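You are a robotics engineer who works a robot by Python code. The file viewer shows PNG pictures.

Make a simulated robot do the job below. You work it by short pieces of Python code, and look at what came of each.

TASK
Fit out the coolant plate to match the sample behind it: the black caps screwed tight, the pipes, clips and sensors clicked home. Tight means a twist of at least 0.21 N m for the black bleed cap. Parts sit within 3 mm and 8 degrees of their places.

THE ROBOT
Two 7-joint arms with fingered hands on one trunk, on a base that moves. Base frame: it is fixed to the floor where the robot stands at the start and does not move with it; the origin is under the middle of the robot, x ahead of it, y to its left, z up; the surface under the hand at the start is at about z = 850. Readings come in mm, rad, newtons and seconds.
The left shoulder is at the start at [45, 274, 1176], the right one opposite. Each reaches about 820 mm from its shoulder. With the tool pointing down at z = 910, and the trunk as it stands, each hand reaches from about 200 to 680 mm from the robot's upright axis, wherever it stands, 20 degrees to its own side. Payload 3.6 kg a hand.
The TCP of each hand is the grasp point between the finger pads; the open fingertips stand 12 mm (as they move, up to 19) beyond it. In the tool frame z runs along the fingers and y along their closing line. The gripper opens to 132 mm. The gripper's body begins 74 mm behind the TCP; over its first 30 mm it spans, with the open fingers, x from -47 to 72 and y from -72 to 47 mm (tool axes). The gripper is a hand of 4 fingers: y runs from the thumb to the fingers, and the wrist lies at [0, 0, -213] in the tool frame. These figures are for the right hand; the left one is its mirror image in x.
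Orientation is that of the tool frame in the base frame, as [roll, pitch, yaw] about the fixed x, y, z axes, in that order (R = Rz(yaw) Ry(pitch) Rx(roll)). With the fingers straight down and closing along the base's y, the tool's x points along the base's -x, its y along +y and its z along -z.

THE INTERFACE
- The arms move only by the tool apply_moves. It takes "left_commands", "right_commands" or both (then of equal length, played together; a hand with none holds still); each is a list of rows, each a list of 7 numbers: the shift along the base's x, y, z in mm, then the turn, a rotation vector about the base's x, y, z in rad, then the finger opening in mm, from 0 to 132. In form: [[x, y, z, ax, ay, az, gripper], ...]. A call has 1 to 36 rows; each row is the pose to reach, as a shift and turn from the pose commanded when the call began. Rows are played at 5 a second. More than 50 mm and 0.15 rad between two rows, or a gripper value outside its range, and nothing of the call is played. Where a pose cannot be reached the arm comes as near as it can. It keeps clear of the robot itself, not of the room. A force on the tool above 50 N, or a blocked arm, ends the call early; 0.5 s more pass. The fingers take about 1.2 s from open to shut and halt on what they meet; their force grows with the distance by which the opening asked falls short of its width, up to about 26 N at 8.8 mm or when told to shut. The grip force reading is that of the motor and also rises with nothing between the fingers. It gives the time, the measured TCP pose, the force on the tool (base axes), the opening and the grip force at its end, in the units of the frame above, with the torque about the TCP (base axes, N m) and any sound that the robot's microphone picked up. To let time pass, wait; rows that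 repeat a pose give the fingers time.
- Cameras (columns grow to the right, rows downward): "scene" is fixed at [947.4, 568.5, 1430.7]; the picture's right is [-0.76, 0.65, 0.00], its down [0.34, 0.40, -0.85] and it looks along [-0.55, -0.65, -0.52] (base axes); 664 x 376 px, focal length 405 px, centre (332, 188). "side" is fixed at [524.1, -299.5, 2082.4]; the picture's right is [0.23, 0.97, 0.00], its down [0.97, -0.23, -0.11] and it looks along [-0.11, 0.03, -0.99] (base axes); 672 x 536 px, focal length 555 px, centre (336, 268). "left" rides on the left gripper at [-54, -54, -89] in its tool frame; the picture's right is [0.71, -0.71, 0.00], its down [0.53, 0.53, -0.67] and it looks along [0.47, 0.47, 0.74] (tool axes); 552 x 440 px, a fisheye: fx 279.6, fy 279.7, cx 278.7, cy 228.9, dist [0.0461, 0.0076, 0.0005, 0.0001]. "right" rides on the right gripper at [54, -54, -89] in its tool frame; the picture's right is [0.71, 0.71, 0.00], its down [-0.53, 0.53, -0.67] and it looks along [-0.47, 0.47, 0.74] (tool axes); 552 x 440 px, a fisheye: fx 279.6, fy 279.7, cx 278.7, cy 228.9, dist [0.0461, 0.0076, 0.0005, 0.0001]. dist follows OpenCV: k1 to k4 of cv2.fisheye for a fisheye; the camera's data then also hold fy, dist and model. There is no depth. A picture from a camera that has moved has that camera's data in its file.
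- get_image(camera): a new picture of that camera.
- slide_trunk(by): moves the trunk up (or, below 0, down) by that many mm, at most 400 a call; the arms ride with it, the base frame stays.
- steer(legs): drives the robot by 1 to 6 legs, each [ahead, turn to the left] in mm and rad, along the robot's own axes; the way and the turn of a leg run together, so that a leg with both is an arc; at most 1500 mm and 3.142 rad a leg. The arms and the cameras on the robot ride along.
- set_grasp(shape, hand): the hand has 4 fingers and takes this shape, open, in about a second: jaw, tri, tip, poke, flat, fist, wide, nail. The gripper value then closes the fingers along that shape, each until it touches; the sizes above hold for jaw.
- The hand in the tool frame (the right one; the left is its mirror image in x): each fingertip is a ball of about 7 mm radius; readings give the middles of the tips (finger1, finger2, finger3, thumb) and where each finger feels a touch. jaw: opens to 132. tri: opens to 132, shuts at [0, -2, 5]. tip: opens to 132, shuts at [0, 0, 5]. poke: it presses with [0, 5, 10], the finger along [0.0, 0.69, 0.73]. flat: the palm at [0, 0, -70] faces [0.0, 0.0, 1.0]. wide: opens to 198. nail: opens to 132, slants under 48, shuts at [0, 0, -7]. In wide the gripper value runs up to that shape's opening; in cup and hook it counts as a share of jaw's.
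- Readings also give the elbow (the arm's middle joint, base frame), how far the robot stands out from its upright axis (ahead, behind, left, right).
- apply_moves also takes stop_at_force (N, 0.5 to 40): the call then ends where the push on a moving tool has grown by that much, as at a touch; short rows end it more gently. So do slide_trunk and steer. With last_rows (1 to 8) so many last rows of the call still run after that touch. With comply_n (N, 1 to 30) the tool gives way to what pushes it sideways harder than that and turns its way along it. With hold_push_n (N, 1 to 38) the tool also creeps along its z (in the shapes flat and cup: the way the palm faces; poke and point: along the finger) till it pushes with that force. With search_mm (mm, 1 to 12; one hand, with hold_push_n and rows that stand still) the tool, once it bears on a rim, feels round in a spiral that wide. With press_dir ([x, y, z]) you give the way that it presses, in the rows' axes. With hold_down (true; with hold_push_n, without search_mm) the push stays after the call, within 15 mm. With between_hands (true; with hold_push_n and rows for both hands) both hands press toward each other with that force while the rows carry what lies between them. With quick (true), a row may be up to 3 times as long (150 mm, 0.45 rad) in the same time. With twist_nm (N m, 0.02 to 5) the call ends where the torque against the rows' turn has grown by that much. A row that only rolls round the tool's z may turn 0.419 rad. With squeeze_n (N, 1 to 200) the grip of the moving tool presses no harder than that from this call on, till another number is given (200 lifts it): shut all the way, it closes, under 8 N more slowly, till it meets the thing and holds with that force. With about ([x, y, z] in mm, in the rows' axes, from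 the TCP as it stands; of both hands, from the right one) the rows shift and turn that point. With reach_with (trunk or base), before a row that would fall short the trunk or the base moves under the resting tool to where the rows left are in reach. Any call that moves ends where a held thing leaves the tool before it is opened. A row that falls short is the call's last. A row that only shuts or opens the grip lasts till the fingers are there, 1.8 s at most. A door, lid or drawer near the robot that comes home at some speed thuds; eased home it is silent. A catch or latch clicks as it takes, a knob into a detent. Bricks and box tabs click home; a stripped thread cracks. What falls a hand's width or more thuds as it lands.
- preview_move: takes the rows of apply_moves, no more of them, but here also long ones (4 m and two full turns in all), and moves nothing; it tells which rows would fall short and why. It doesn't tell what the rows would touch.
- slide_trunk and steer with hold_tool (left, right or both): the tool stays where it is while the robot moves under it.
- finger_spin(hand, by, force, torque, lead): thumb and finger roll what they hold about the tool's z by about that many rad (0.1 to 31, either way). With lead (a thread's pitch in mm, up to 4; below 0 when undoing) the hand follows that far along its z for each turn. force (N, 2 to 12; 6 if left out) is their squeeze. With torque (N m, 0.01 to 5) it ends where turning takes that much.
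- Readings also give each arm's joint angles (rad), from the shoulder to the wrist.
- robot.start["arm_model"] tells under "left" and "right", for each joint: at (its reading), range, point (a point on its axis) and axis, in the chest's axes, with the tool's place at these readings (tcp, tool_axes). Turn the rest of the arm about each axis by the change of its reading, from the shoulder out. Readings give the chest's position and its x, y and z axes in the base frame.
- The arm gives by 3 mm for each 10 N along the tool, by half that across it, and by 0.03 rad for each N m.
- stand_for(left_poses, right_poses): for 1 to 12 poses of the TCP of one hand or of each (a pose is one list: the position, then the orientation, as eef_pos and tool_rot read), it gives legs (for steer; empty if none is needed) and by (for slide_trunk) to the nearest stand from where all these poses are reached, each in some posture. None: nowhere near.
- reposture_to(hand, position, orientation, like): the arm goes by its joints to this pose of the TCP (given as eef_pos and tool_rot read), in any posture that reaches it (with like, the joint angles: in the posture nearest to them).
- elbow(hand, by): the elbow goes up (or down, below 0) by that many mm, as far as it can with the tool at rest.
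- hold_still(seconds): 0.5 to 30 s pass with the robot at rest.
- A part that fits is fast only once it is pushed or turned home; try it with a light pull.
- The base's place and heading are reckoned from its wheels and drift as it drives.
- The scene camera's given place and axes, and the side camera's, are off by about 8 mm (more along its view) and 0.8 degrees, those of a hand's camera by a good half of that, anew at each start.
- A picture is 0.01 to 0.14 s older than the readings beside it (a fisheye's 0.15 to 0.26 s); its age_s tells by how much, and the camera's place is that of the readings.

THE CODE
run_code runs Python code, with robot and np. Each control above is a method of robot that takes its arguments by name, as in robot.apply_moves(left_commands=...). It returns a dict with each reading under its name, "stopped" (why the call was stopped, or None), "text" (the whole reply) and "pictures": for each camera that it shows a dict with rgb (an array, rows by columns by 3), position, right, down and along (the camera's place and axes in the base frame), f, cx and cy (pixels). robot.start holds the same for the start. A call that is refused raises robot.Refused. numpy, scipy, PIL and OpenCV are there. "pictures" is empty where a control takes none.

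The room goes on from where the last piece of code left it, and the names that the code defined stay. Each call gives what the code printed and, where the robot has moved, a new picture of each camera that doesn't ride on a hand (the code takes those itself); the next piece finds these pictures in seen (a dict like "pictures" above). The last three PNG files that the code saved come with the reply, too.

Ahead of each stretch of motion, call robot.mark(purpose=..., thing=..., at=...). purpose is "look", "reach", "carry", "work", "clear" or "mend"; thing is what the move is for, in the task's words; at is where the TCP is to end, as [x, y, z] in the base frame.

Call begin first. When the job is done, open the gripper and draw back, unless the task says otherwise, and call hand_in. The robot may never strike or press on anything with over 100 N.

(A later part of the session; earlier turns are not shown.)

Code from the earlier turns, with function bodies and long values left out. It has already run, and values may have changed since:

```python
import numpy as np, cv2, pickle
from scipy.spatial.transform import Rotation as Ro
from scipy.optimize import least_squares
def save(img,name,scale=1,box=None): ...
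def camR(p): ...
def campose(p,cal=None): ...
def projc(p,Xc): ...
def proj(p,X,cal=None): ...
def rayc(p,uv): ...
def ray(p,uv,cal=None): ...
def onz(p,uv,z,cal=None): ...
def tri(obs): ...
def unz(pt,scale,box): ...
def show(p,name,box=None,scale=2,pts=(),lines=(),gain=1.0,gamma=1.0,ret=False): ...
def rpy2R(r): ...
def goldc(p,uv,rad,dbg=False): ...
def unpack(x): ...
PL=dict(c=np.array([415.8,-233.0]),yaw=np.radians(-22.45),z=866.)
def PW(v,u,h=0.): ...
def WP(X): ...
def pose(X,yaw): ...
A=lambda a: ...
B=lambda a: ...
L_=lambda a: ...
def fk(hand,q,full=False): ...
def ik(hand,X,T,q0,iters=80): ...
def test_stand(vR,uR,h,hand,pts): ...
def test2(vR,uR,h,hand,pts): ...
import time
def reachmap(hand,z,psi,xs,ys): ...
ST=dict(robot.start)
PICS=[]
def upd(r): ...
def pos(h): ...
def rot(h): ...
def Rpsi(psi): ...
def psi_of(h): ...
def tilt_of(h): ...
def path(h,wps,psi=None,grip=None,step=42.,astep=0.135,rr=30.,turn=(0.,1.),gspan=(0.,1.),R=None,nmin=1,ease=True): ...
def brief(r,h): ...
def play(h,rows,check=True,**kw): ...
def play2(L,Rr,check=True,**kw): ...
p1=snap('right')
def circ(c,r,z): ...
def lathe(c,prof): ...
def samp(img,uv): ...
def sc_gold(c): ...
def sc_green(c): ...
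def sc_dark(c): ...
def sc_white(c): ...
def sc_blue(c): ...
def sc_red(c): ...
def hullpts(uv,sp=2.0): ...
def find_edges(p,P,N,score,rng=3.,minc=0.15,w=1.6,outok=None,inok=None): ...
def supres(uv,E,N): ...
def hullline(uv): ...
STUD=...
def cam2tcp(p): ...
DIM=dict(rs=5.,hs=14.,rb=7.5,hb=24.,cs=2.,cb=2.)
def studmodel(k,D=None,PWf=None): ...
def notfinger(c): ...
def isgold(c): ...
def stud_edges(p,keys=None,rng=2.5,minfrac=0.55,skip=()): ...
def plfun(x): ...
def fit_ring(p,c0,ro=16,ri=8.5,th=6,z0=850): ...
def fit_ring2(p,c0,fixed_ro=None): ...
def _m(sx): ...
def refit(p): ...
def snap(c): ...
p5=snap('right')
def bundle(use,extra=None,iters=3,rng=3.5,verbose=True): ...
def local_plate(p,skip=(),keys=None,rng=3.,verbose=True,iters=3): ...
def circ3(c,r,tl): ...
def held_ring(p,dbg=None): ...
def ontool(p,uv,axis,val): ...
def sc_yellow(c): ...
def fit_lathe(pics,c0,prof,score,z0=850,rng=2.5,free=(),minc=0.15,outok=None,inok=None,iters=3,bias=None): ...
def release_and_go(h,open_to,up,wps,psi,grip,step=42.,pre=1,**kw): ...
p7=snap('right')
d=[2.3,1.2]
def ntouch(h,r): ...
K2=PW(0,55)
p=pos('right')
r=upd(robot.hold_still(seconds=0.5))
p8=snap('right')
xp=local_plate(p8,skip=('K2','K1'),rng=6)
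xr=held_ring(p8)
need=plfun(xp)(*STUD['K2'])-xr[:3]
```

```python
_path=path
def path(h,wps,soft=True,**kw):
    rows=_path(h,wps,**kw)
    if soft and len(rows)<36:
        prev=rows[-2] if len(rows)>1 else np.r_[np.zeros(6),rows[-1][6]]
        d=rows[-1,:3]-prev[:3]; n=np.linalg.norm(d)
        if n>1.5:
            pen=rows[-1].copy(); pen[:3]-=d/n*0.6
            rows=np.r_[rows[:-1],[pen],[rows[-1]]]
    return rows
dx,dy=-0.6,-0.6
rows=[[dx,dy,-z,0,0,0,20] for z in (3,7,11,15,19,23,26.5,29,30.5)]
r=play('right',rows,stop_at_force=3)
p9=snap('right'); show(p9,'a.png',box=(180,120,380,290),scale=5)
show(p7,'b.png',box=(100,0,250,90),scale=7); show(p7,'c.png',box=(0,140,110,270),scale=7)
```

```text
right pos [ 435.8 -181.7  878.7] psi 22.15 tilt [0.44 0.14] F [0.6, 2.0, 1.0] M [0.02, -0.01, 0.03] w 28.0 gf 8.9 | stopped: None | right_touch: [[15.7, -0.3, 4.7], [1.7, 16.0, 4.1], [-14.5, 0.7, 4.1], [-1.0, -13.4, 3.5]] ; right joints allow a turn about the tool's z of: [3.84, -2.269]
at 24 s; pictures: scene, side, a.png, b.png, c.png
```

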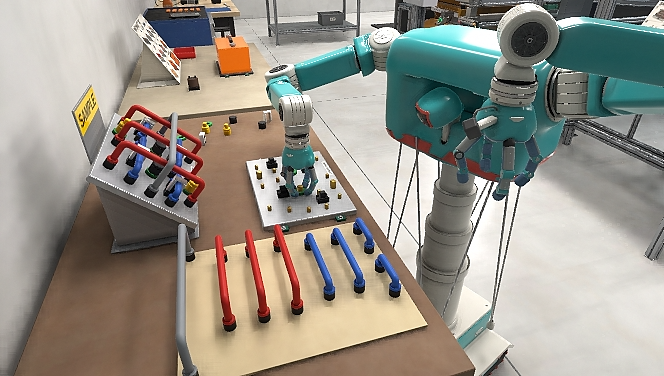

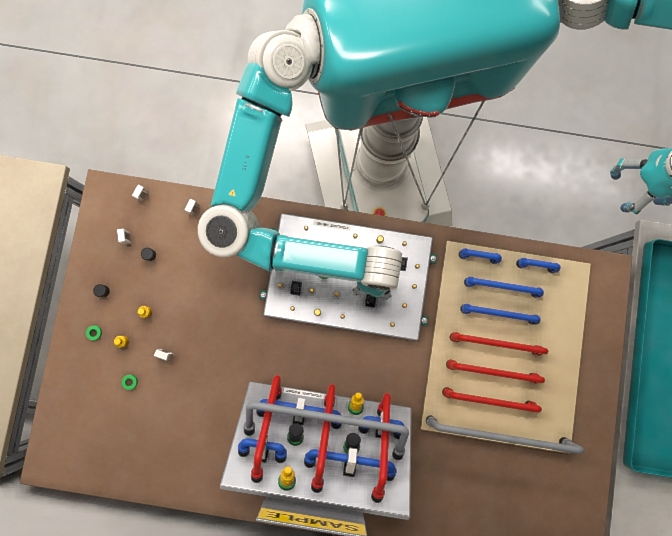

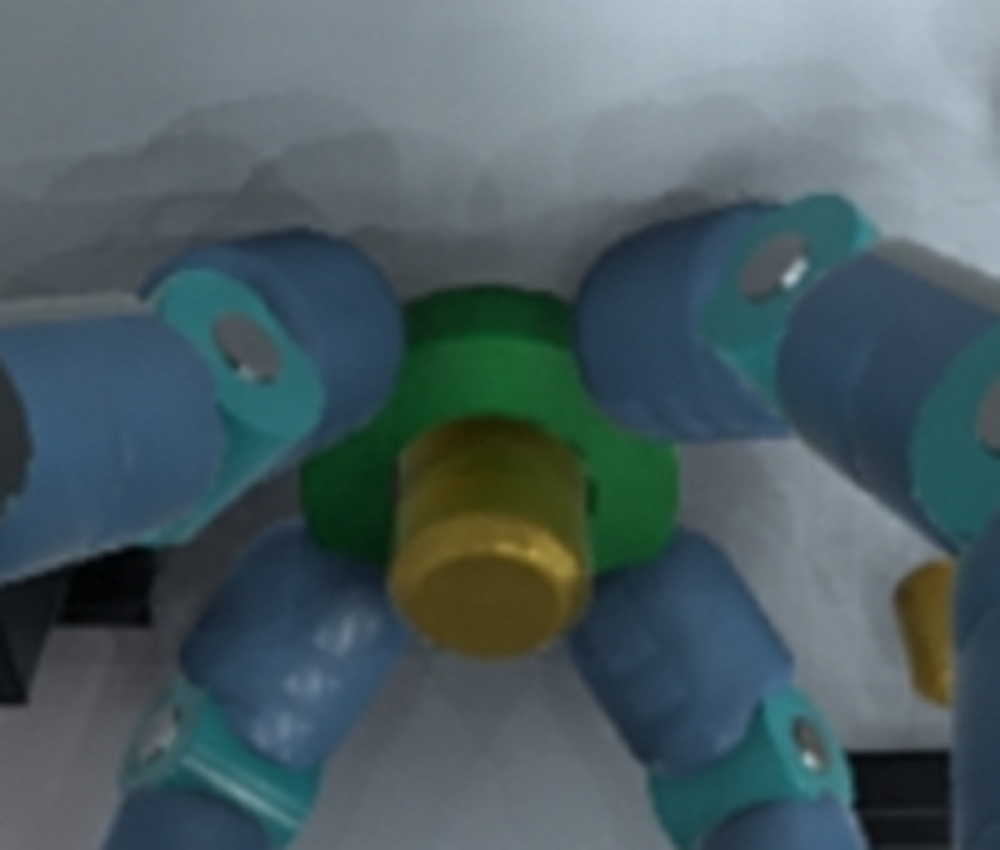

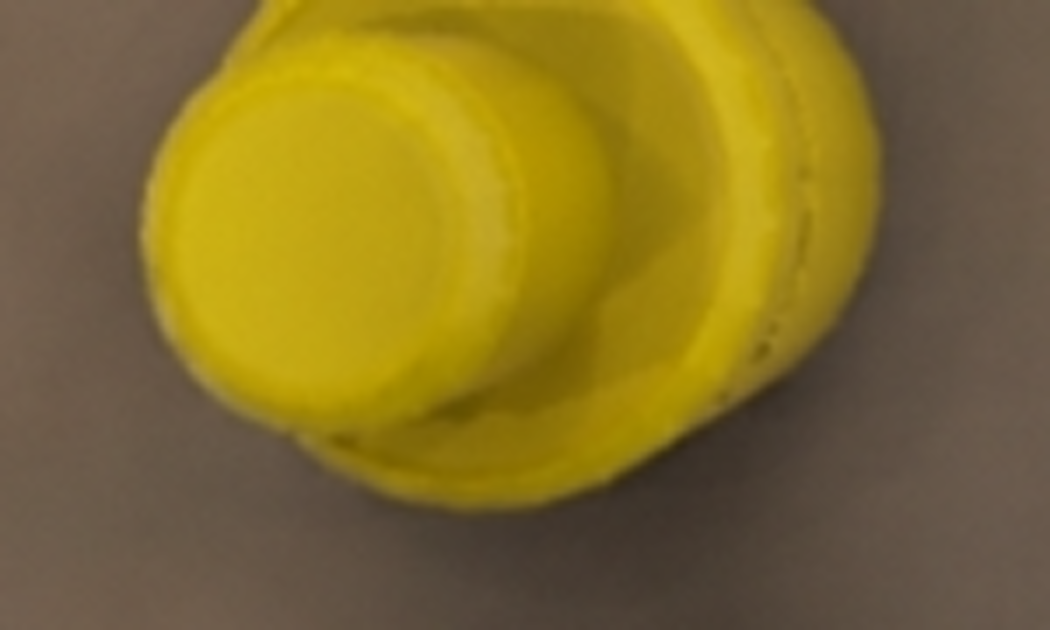

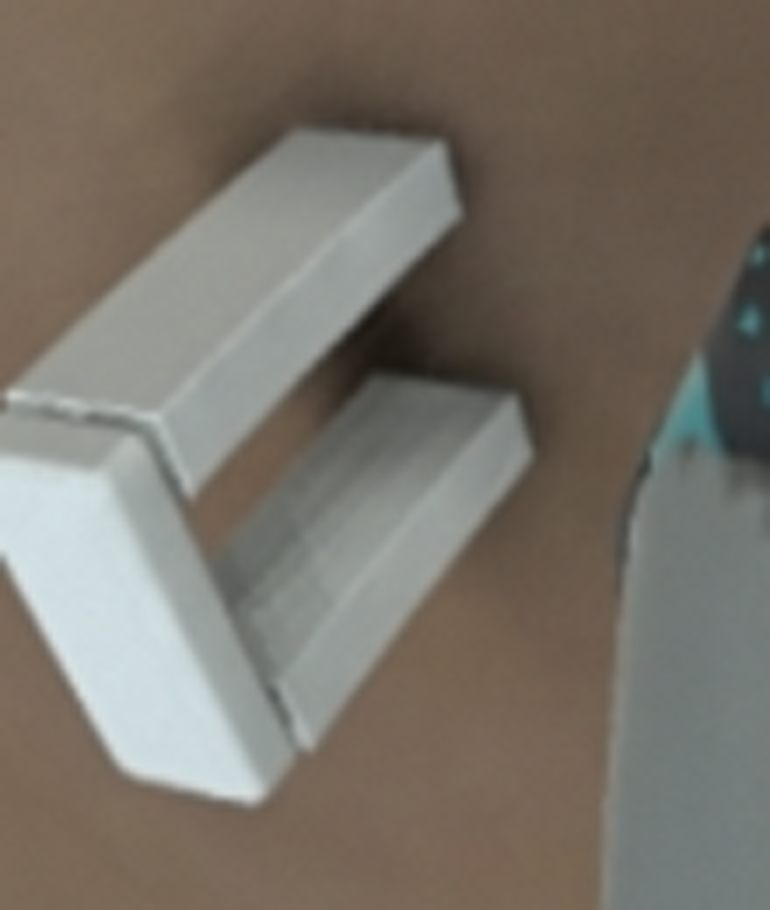

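```python
show(p5,'a.png',box=(125,35,230,115),scale=10,gamma=0.5)
show(p1,'b.png',box=(270,300,325,355),scale=16,gamma=0.5)
show(p8,'c.png',box=(150,135,240,195),scale=10,gamma=0.5)
```

```text
at 24 s; pictures: a.png, b.png, c.png
```

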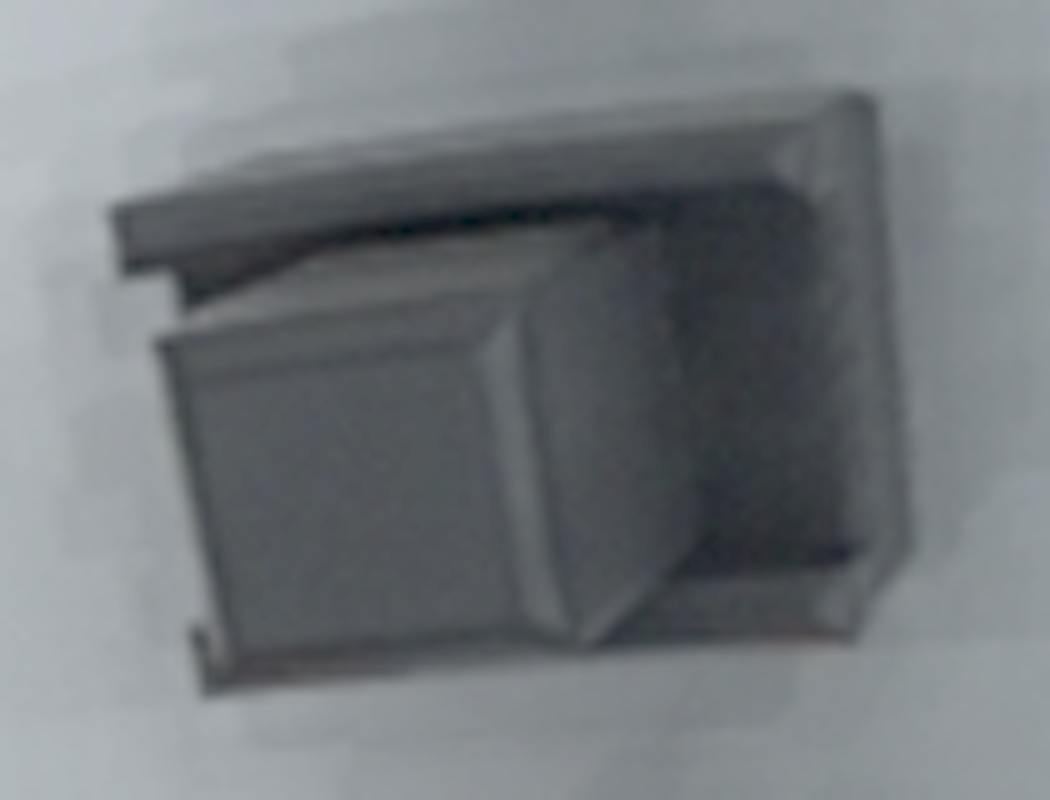

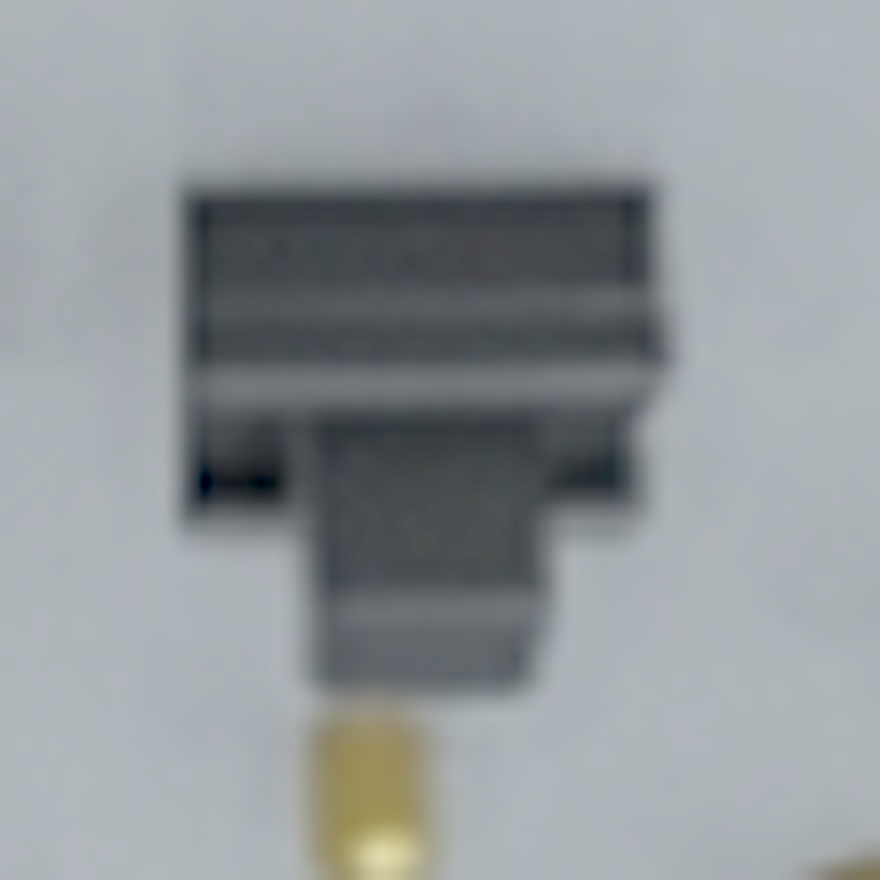

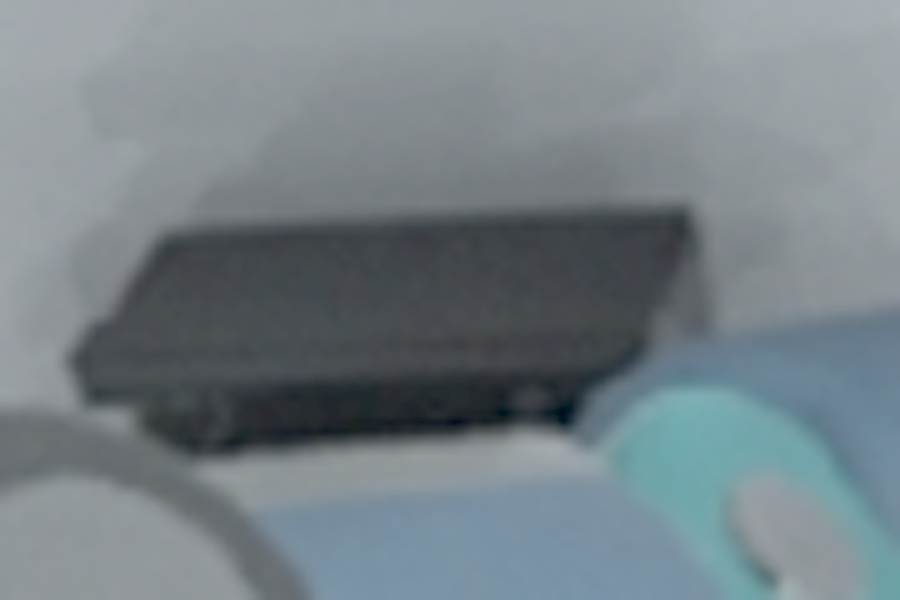

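```python
b=(125,35)
for h in (20,22,24,26):
    Q=np.array([WP(onz(p5,unz(a,10,b),PL['z']+h)) for a in [(190,385),(480,345),(520,615),(235,650)]]); print(h,(Q[:,:2]-[45,-110]).round(1).tolist())
for h in (0,10,12,14):
    Q=np.array([WP(onz(p5,unz(a,10,b),PL['z']+h)) for a in [(112,208),(125,272),(875,95),(910,545),(858,640),(205,695),(195,625)]]); print(h,(Q[:,:2]-[45,-110]).round(1).tolist())
b=(0,140)
Q=np.array([onz(p7,unz(a,7,b),850) for a in [(295,130),(440,142),(462,212),(372,375),(515,393),(534,452)]]); print(Q.round(1)); print([np.linalg.norm(Q[i]-Q[j]).round(1) for i,j in [(0,1),(1,2),(3,4),(4,5),(2,4),(1,5)]])
for h in (36,38,40,42,44):
    T_=np.array([onz(p7,unz(a,7,b),850+h) for a in [(105,475),(258,803),(125,772),(160,420),(310,750)]]); print(h,T_[:,:2].round(1).tolist())
X=np.array([266.4,-653.5])
robot.mark(purpose='clear',thing='green ring for the second black cap',at=list(pos('right')+[0,0,50]))
r=play('right',[[0,0,0,0,0,0,44]])
robot.mark(purpose='reach',thing='first black cap',at=[*X,872.])
p=pos('right')
r=play('right',path('right',[[p[0],p[1],940],[*X,940],[*X,892]],psi=45,grip=46,turn=(0.2,0.8),gspan=(0.3,0.6)))
p10=snap('right'); show(p10,'a.png',scale=2,gamma=0.7)
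x=fit_lathe([p10],X,lambda r,h:[(r,0),(r,h)],sc_dark,free=[14,22],rng=5,outok=notfinger); print(x.round(2),(x[:2]-pos('right')[:2]).round(2))
show(p10,'b.png',box=(220,130,340,250),scale=8,gamma=0.5,lines=[hullline(proj(p10,lathe([x[0],x[1],850],[(x[2],0),(x[2],x[3])])))])
```

```text
20 [[9.4, -4.3], [-3.0, -4.4], [-3.0, 6.7], [9.7, 6.9]]
22 [[8.4, -4.6], [-3.8, -4.7], [-3.7, 6.2], [8.7, 6.4]]
24 [[7.4, -4.9], [-4.6, -5.0], [-4.5, 5.6], [7.7, 5.9]]
26 [[6.4, -5.2], [-5.3, -5.3], [-5.3, 5.1], [6.7, 5.3]]
0 [[21.5, -9.9], [21.5, -6.9], [-14.8, -10.7], [-14.6, 9.9], [-11.7, 14.3], [21.7, 14.3], [21.4, 10.7]]
10 [[16.4, -10.8], [16.4, -8.0], [-17.1, -11.6], [-16.9, 7.4], [-14.2, 11.5], [16.6, 11.5], [16.3, 8.1]]
12 [[15.4, -11.0], [15.3, -8.2], [-17.5, -11.8], [-17.3, 7.0], [-14.7, 11.0], [15.6, 10.9], [15.3, 7.6]]
14 [[14.4, -11.2], [14.3, -8.5], [-18.0, -11.9], [-17.8, 6.5], [-15.2, 10.4], [14.5, 10.4], [14.3, 7.1]]
[[ 492.7 -677.6  850. ]
 [ 480.6 -670.   850. ]
 [ 483.5 -664.9  850. ]
 [ 505.1 -658.8  850. ]
 [ 492.5 -651.1  850. ]
 [ 495.6 -646.1  850. ]]
[np.float64(14.3), np.float64(5.9), np.float64(14.8), np.float64(5.8), np.float64(16.5), np.float64(28.2)]
36 [[484.3, -669.7], [501.6, -645.5], [513.1, -652.7], [475.1, -670.0], [490.4, -647.1]]
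38 [[480.7, -669.9], [497.5, -646.4], [508.7, -653.4], [471.8, -670.2], [486.7, -648.0]]
40 [[477.2, -670.1], [493.5, -647.3], [504.4, -654.0], [468.6, -670.4], [483.0, -648.8]]
42 [[473.7, -670.2], [489.5, -648.1], [500.0, -654.7], [465.3, -670.5], [479.3, -649.6]]
44 [[470.2, -670.4], [485.5, -649.0], [495.7, -655.4], [462.0, -670.7], [475.6, -650.4]]
right pos [ 436.  -183.6  877.3] psi 22.26 tilt [0.22 0.06] F [0.1, -0.7, -0.7] M [-0.02, -0.01, 0.0] w 42.5 gf 0.1 | stopped: None | right joints allow a turn about the tool's z of: [3.84, -2.269]
right pos [ 265.2 -654.6  893.8] psi 44.78 tilt [ 0.19 -0.02] F [-1.0, -0.2, 0.0] M [-0.01, 0.01, 0.0] w 44.6 gf 0.1 | stopped: None | right joints allow a turn about the tool's z of: [5.585, -0.349]
[ 267.56 -656.63   13.42   21.15] [ 2.36 -2.03]
at 30 s; pictures: scene, side, a.png, b.png
```

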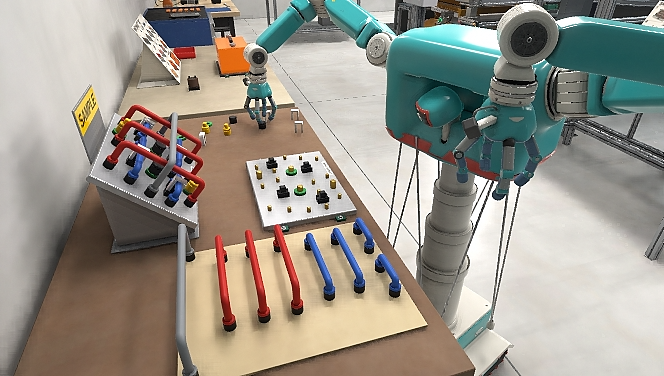

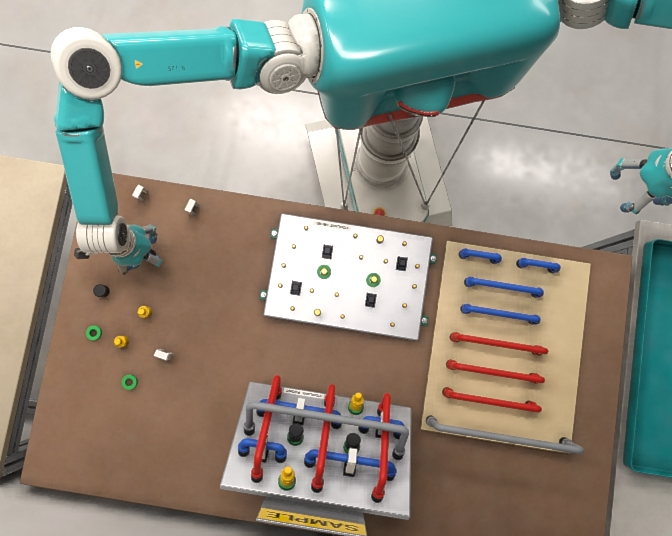

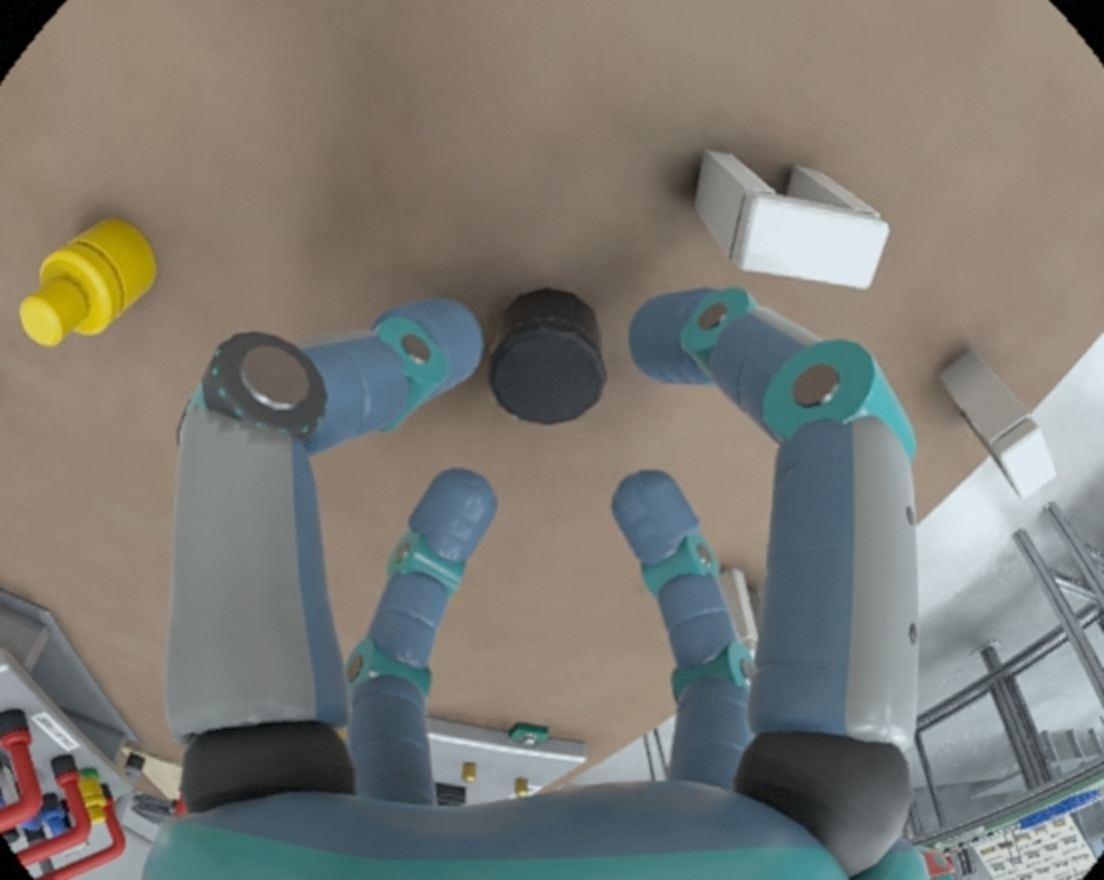

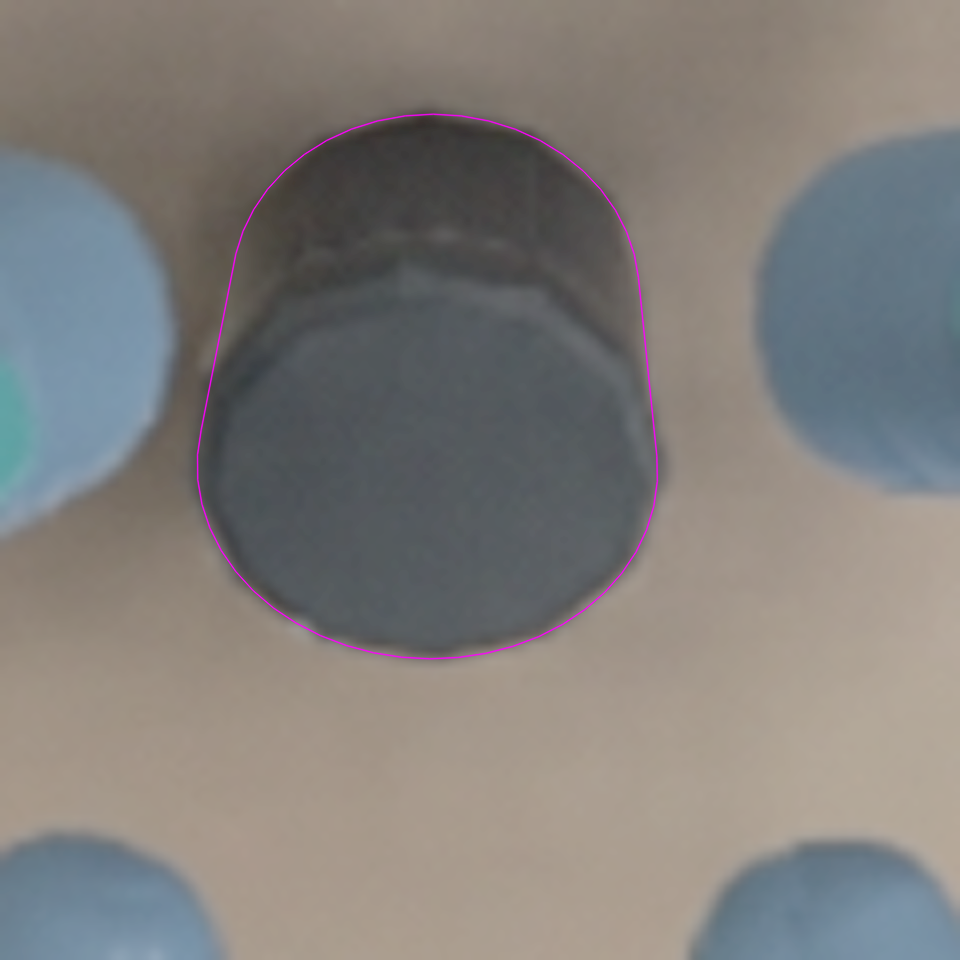

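```python
r=play('right',path('right',[[267.0,-655.6,872.3]],psi=0,grip=42,turn=(0,0.8),nmin=7))
p11=snap('right')
x=fit_lathe([p11],[267,-655.6],lambda r,h:[(r,0),(r,h)],sc_dark,free=[13.7,22],rng=5,outok=notfinger); print(x.round(2),(x[:2]-pos('right')[:2]).round(2))
show(p11,'a.png',scale=2,gamma=0.7)
```

```text
right pos [ 269.3 -654.4  870.4] psi 0.38 tilt [-0.06  0.09] F [-0.4, 0.0, -0.3] M [0.03, -0.01, -0.01] w 42.7 gf 0.0 | stopped: None | right joints allow a turn about the tool's z of: [4.712, -1.222]
[ 266.61 -656.3    12.84   22.37] [-2.69 -1.9 ]
at 32 s; pictures: scene, side, a.png
```

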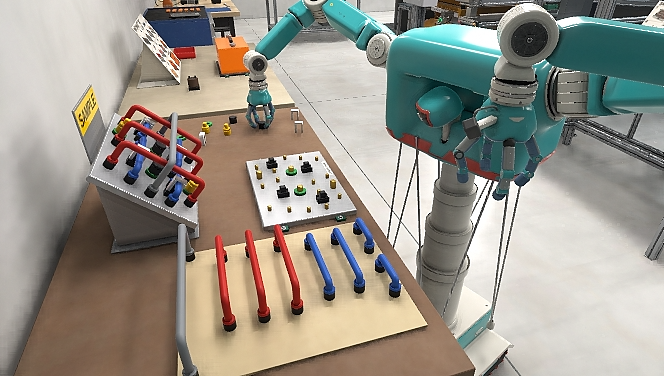

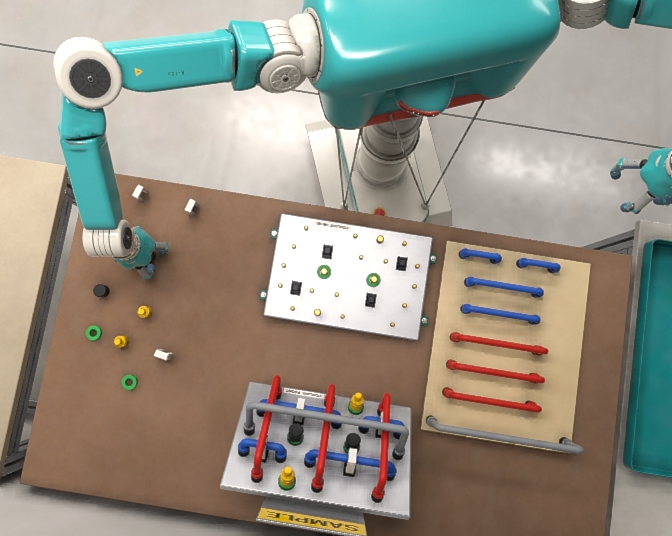

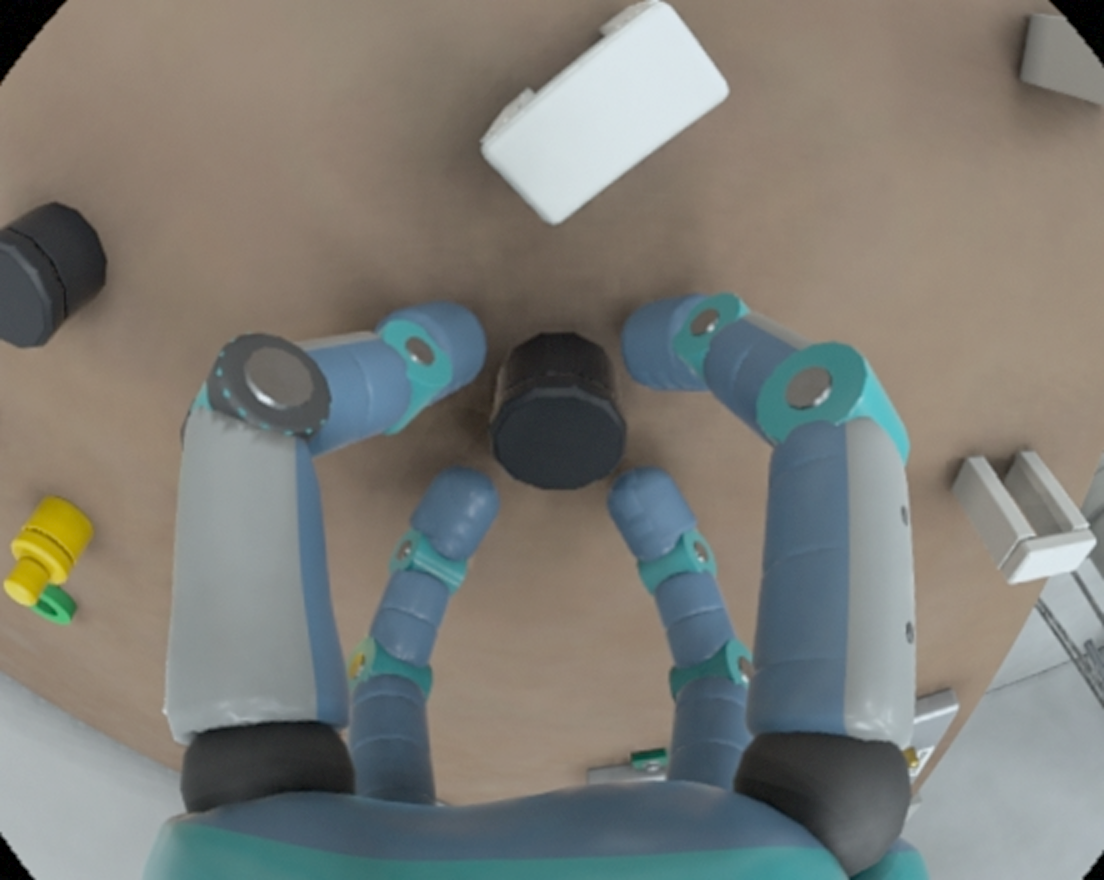

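```python
lib10=r'''
CMD={h:pos(h) for h in('left','right')}
_play=play
def play(h,rows,**kw):
    r=_play(h,rows,**kw)
    F=np.array(ST[h+'_contact_force'])
    est=pos(h)-F*np.array([.15,.15,.3])*(np.linalg.norm(F)>2)
    if r['stopped'] or 'hold_push_n' in kw or 'comply_n' in kw: CMD[h]=est
    else:
        CMD[h]=CMD[h]+np.array(rows[-1][:3],float); CMD[h]+=0.3*(est-CMD[h])
    return r
def go(h,wps,kw2={},**kw):
    """absolute way points, reckoned from the commanded pose"""
    off=pos(h)-CMD[h]
    W=[np.array(w,float)+off for w in wps]
    return play(h,path(h,W,**kw),**kw2)
'''
open('lib.py','a').write(lib10); exec(lib10)
CMD['right']=np.array([268.4,-654.4,870.3])
d=[-1.8,-1.5,1.8]
r=play('right',[[*d,0,0,0,42],[*d,0,0,0,0]],squeeze_n=20)
print(ST['right_fingertips'])
p12=snap('right'); show(p12,'a.png',box=(180,120,380,290),scale=5,gamma=0.6)
```

```text
right pos [ 266.  -655.4  872.1] psi 0.38 tilt [-0.06  0.09] F [-1.0, -0.2, -0.3] M [0.03, -0.01, -0.02] w 24.8 gf 13.9 | stopped: None | right_touch: [[11.4, -0.9, 3.5], [-0.7, 12.2, 5.3], [-15.5, -1.3, 5.0], [-1.4, -15.4, 5.8]] ; right joints allow a turn about the tool's z of: [4.712, -1.047]
[[16.1, -0.3, 4.4], [-0.1, 15.3, 4.6], [-20.6, 0.6, 5.1], [-0.6, -19.7, 5.6]]
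at 33 s; pictures: scene, side, a.png
```

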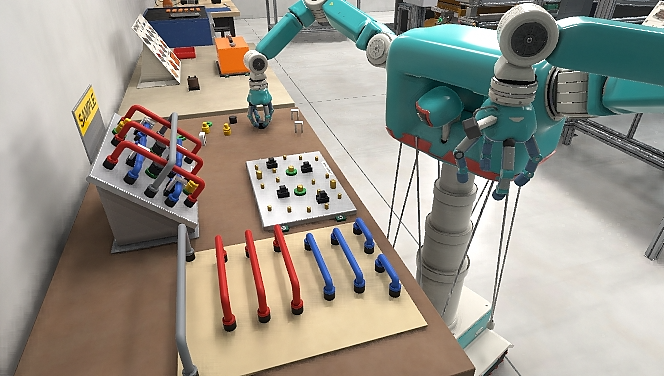

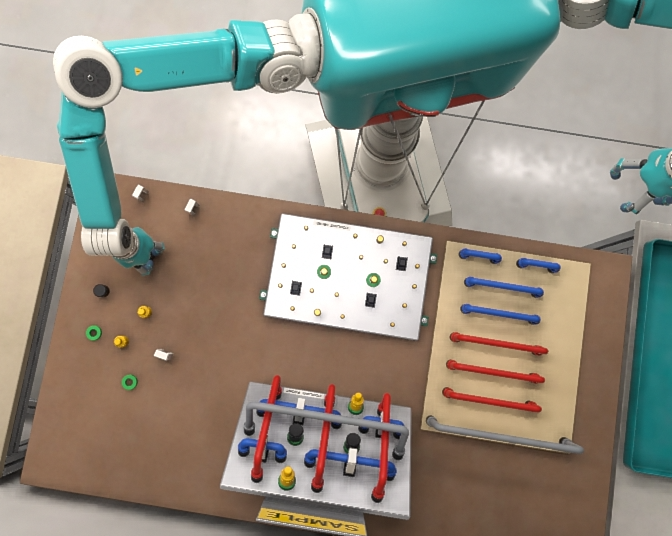

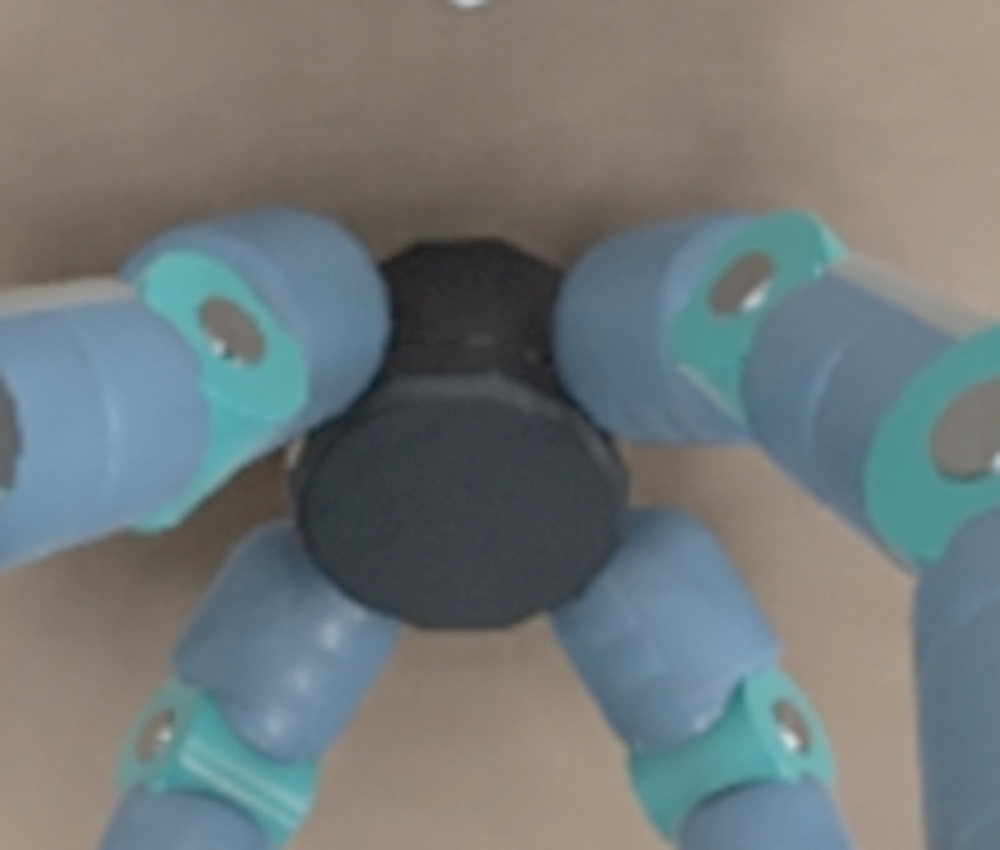

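```python
def grip_off(h):
    t=np.array(ST[h+'_fingertips']); return np.array([(t[0,0]+t[2,0])/2,(t[1,1]+t[3,1])/2,0])
o=Rpsi(132)@grip_off('right'); K1=PW(0,-55)
robot.mark(purpose='carry',thing='first black cap',at=[K1[0],K1[1],903.])
p=pos('right')
r=go('right',[[p[0],p[1],942],[K1[0]-o[0],K1[1]-o[1],942],[K1[0]-o[0],K1[1]-o[1],915]],psi=132,turn=(0.14,0.93),astep=0.148)
print(ST['right_fingertips'])
p13=snap('right')
xp=local_plate(p13,skip=('K2','K1'),rng=5)
show(p13,'a.png',scale=2,gamma=0.8,lines=[hullline(proj(p13,studmodel(k,DIM,plfun(xp)))) for k in STUD])
```

```text
right pos [ 395.  -287.4  916.2] psi 132.04 tilt [0.08 0.22] F [0.5, -0.7, 0.6] M [-0.01, 0.0, -0.02] w 25.8 gf 20.5 | stopped: None | right_touch: [[12.0, -1.4, 3.8], [0.1, 11.7, 4.8], [-16.4, -1.1, 4.9], [-0.8, -15.6, 5.2]] ; right joints allow a turn about the tool's z of: [5.76, -0.175]
[[14.9, 0.1, 4.3], [-0.1, 15.3, 4.6], [-20.6, 0.6, 5.1], [-0.6, -19.7, 5.6]]
studs ['S1', 'bl1a', 'bl2a', 'bs1a', 'bs2a', 'bs2b', 'r1f', 'r1n', 'r3n'] shift [0.42 0.63 0.11] yaw 0.05 rms 0.25
at 38 s; pictures: scene, side, a.png
```

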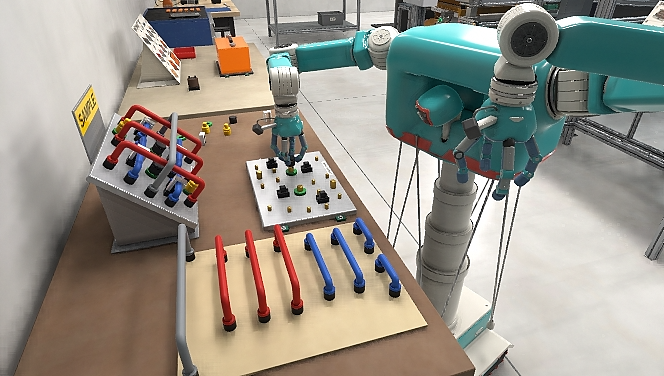

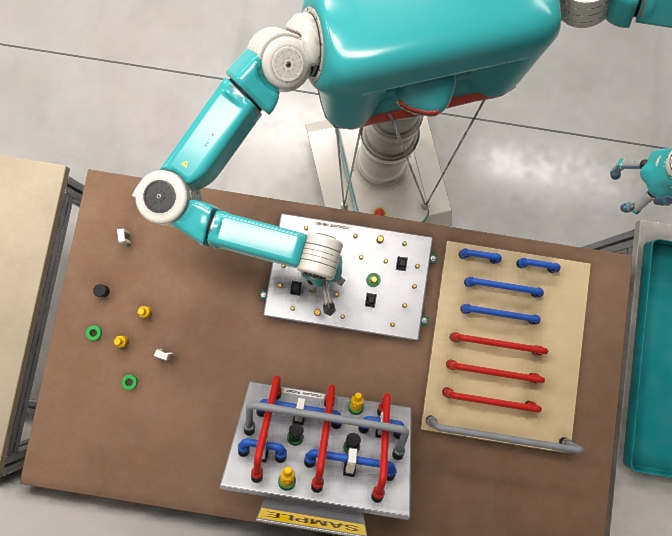

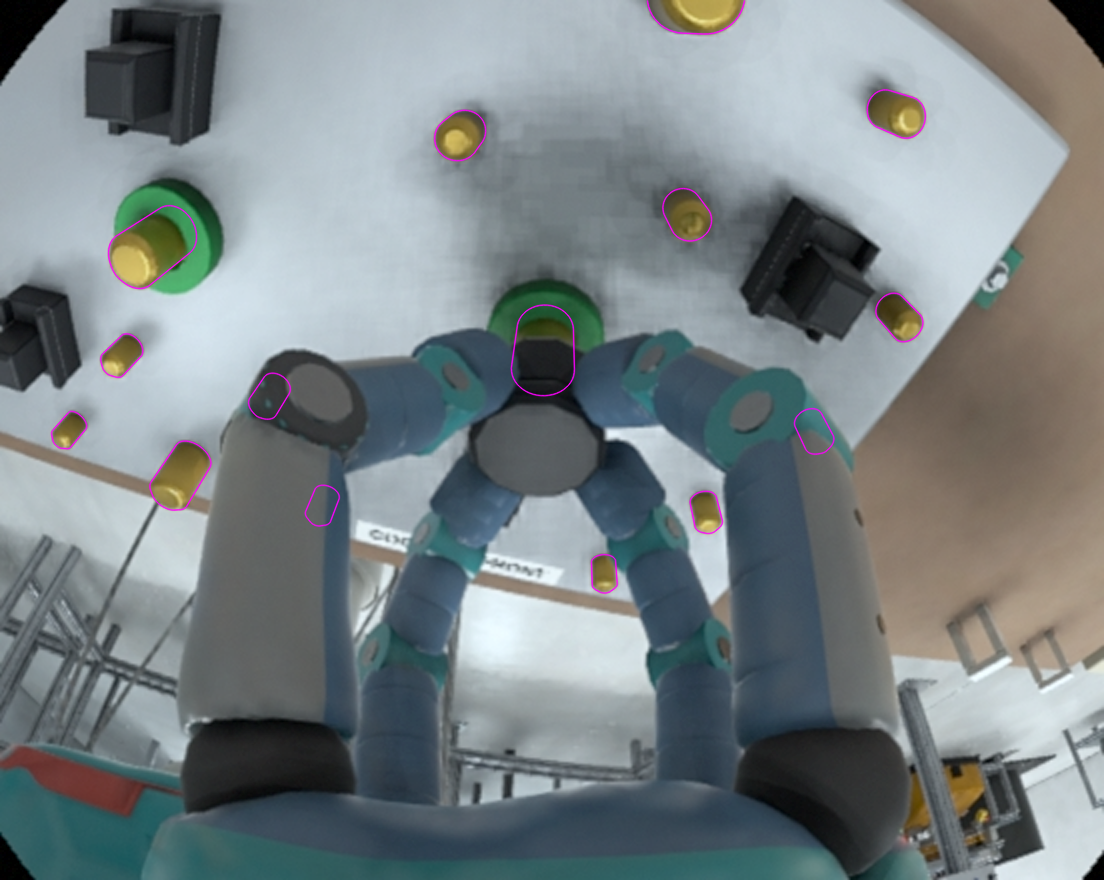

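```python
def poly12(c,r,z,a0,tl,zc):
    a=a0+np.arange(12)*np.pi/6
    Rm=Ro.from_rotvec([tl[0],tl[1],0]).as_matrix()
    return np.asarray(c)+np.c_[r*np.cos(a),r*np.sin(a),np.full(12,z-zc)]@Rm.T
# cap on table in p11: fit exact model
def capmodel(x,R=13.6,H=22.,ch=1.):
    c=x[:3]; return [poly12(c,R,0,x[3],x[4:6],17),poly12(c,R,H-ch,x[3],x[4:6],17),poly12(c,R-ch,H,x[3],x[4:6],17)]
best=None
for a0 in np.radians([0,8,15,22]):
    x=np.array([266.6,-656.3,867,a0,13.3,22.])
    mk=lambda x:np.concatenate(capmodel(np.r_[x[:2],867,x[3],0,0],x[4],x[5]))
    for it in range(3):
        ed=[]
        for p in (p10,p11):
            P,N=hullpts(proj(p,mk(x)),1.5); ed.append((p,)+find_edges(p,P,N,sc_dark,rng=3,outok=notfinger))
        s=least_squares(lambda x:np.concatenate([supres(proj(p,mk(x)),E,N) for p,E,N in ed[1:]]+[[x[2]-867]]),x,loss='soft_l1',f_scale=0.3); x=s.x
    print(x.round(2),s.cost)
o=p13['T']@grip_off('right'); c=p13['tcp']+o+[0,0,-5]
x=np.r_[c,0.1,0,0]
L=[np.r_[proj(p13,m),proj(p13,m)[:1]] for m in capmodel(x,13.3)]
show(p13,'a.png',box=(220,140,330,260),scale=9,gamma=0.5,lines=L)
print(c, plfun(xp)(*STUD['K1']))
```

```text
[ 2.6668e+02 -6.5627e+02  8.6700e+02  3.0000e-01  1.2950e+01  2.3250e+01] 15.038492267651641
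[ 2.6662e+02 -6.5631e+02  8.6700e+02  3.0000e-01  1.2920e+01  2.3370e+01] 14.972891527157941
[ 2.6668e+02 -6.5627e+02  8.6700e+02  3.8000e-01  1.2960e+01  2.3250e+01] 17.213078398283432
[ 2.6662e+02 -6.5629e+02  8.6700e+02  3.1000e-01  1.2940e+01  2.3350e+01] 15.135082854340638
[ 394.72517892 -283.81018269  911.2136038 ] [ 395.13595685 -283.85425187  866.17551312]
at 38 s; pictures: a.png
```

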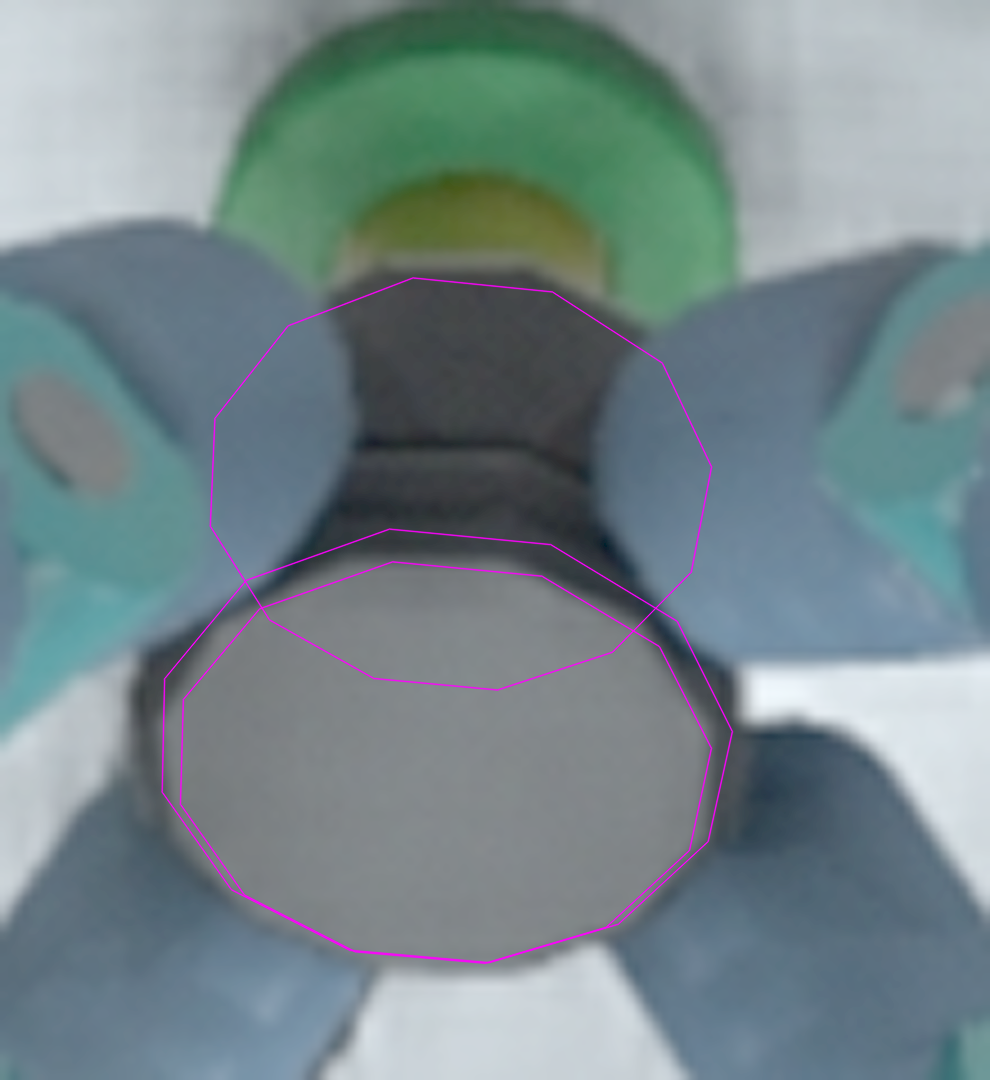

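```python
dx,dy=0.4,-0.5
rows=[[dx,dy,-z,0,0,0,0] for z in (2.5,5,7.5,10,12.5,15,17.5,20,22)]
r=play('right',rows,stop_at_force=4)
print(ST['right_fingertips'])
p14=snap('right'); show(p14,'a.png',box=(180,120,380,290),scale=5,gamma=0.6)
```

```text
right pos [ 394.7 -287.4  906.9] psi 131.93 tilt [0.08 0.22] F [-0.3, 0.9, -1.4] M [0.03, -0.01, 0.01] w 25.8 gf 20.3 | stopped: stopped in row 6 (right hand): the force on the tool changed by as much as was asked; the commanded pose now lies on the row's line, as far along as the tool got | right_touch: [[12.2, -1.4, 4.5], [-1.3, 11.8, 5.3], [-15.4, -1.6, 4.0], [-1.1, -15.7, 5.0]] ; right joints allow a turn about the tool's z of: [5.934, -0.175] ; stopped in row 6 (right hand): the force on the tool changed by as much as was asked; the commanded pose now lies on the row's line, as far along as the tool got
[[16.0, 0.5, 4.4], [-0.1, 15.3, 4.6], [-19.3, -0.2, 4.2], [-0.6, -19.7, 5.6]]
at 40 s; pictures: scene, side, a.png
```

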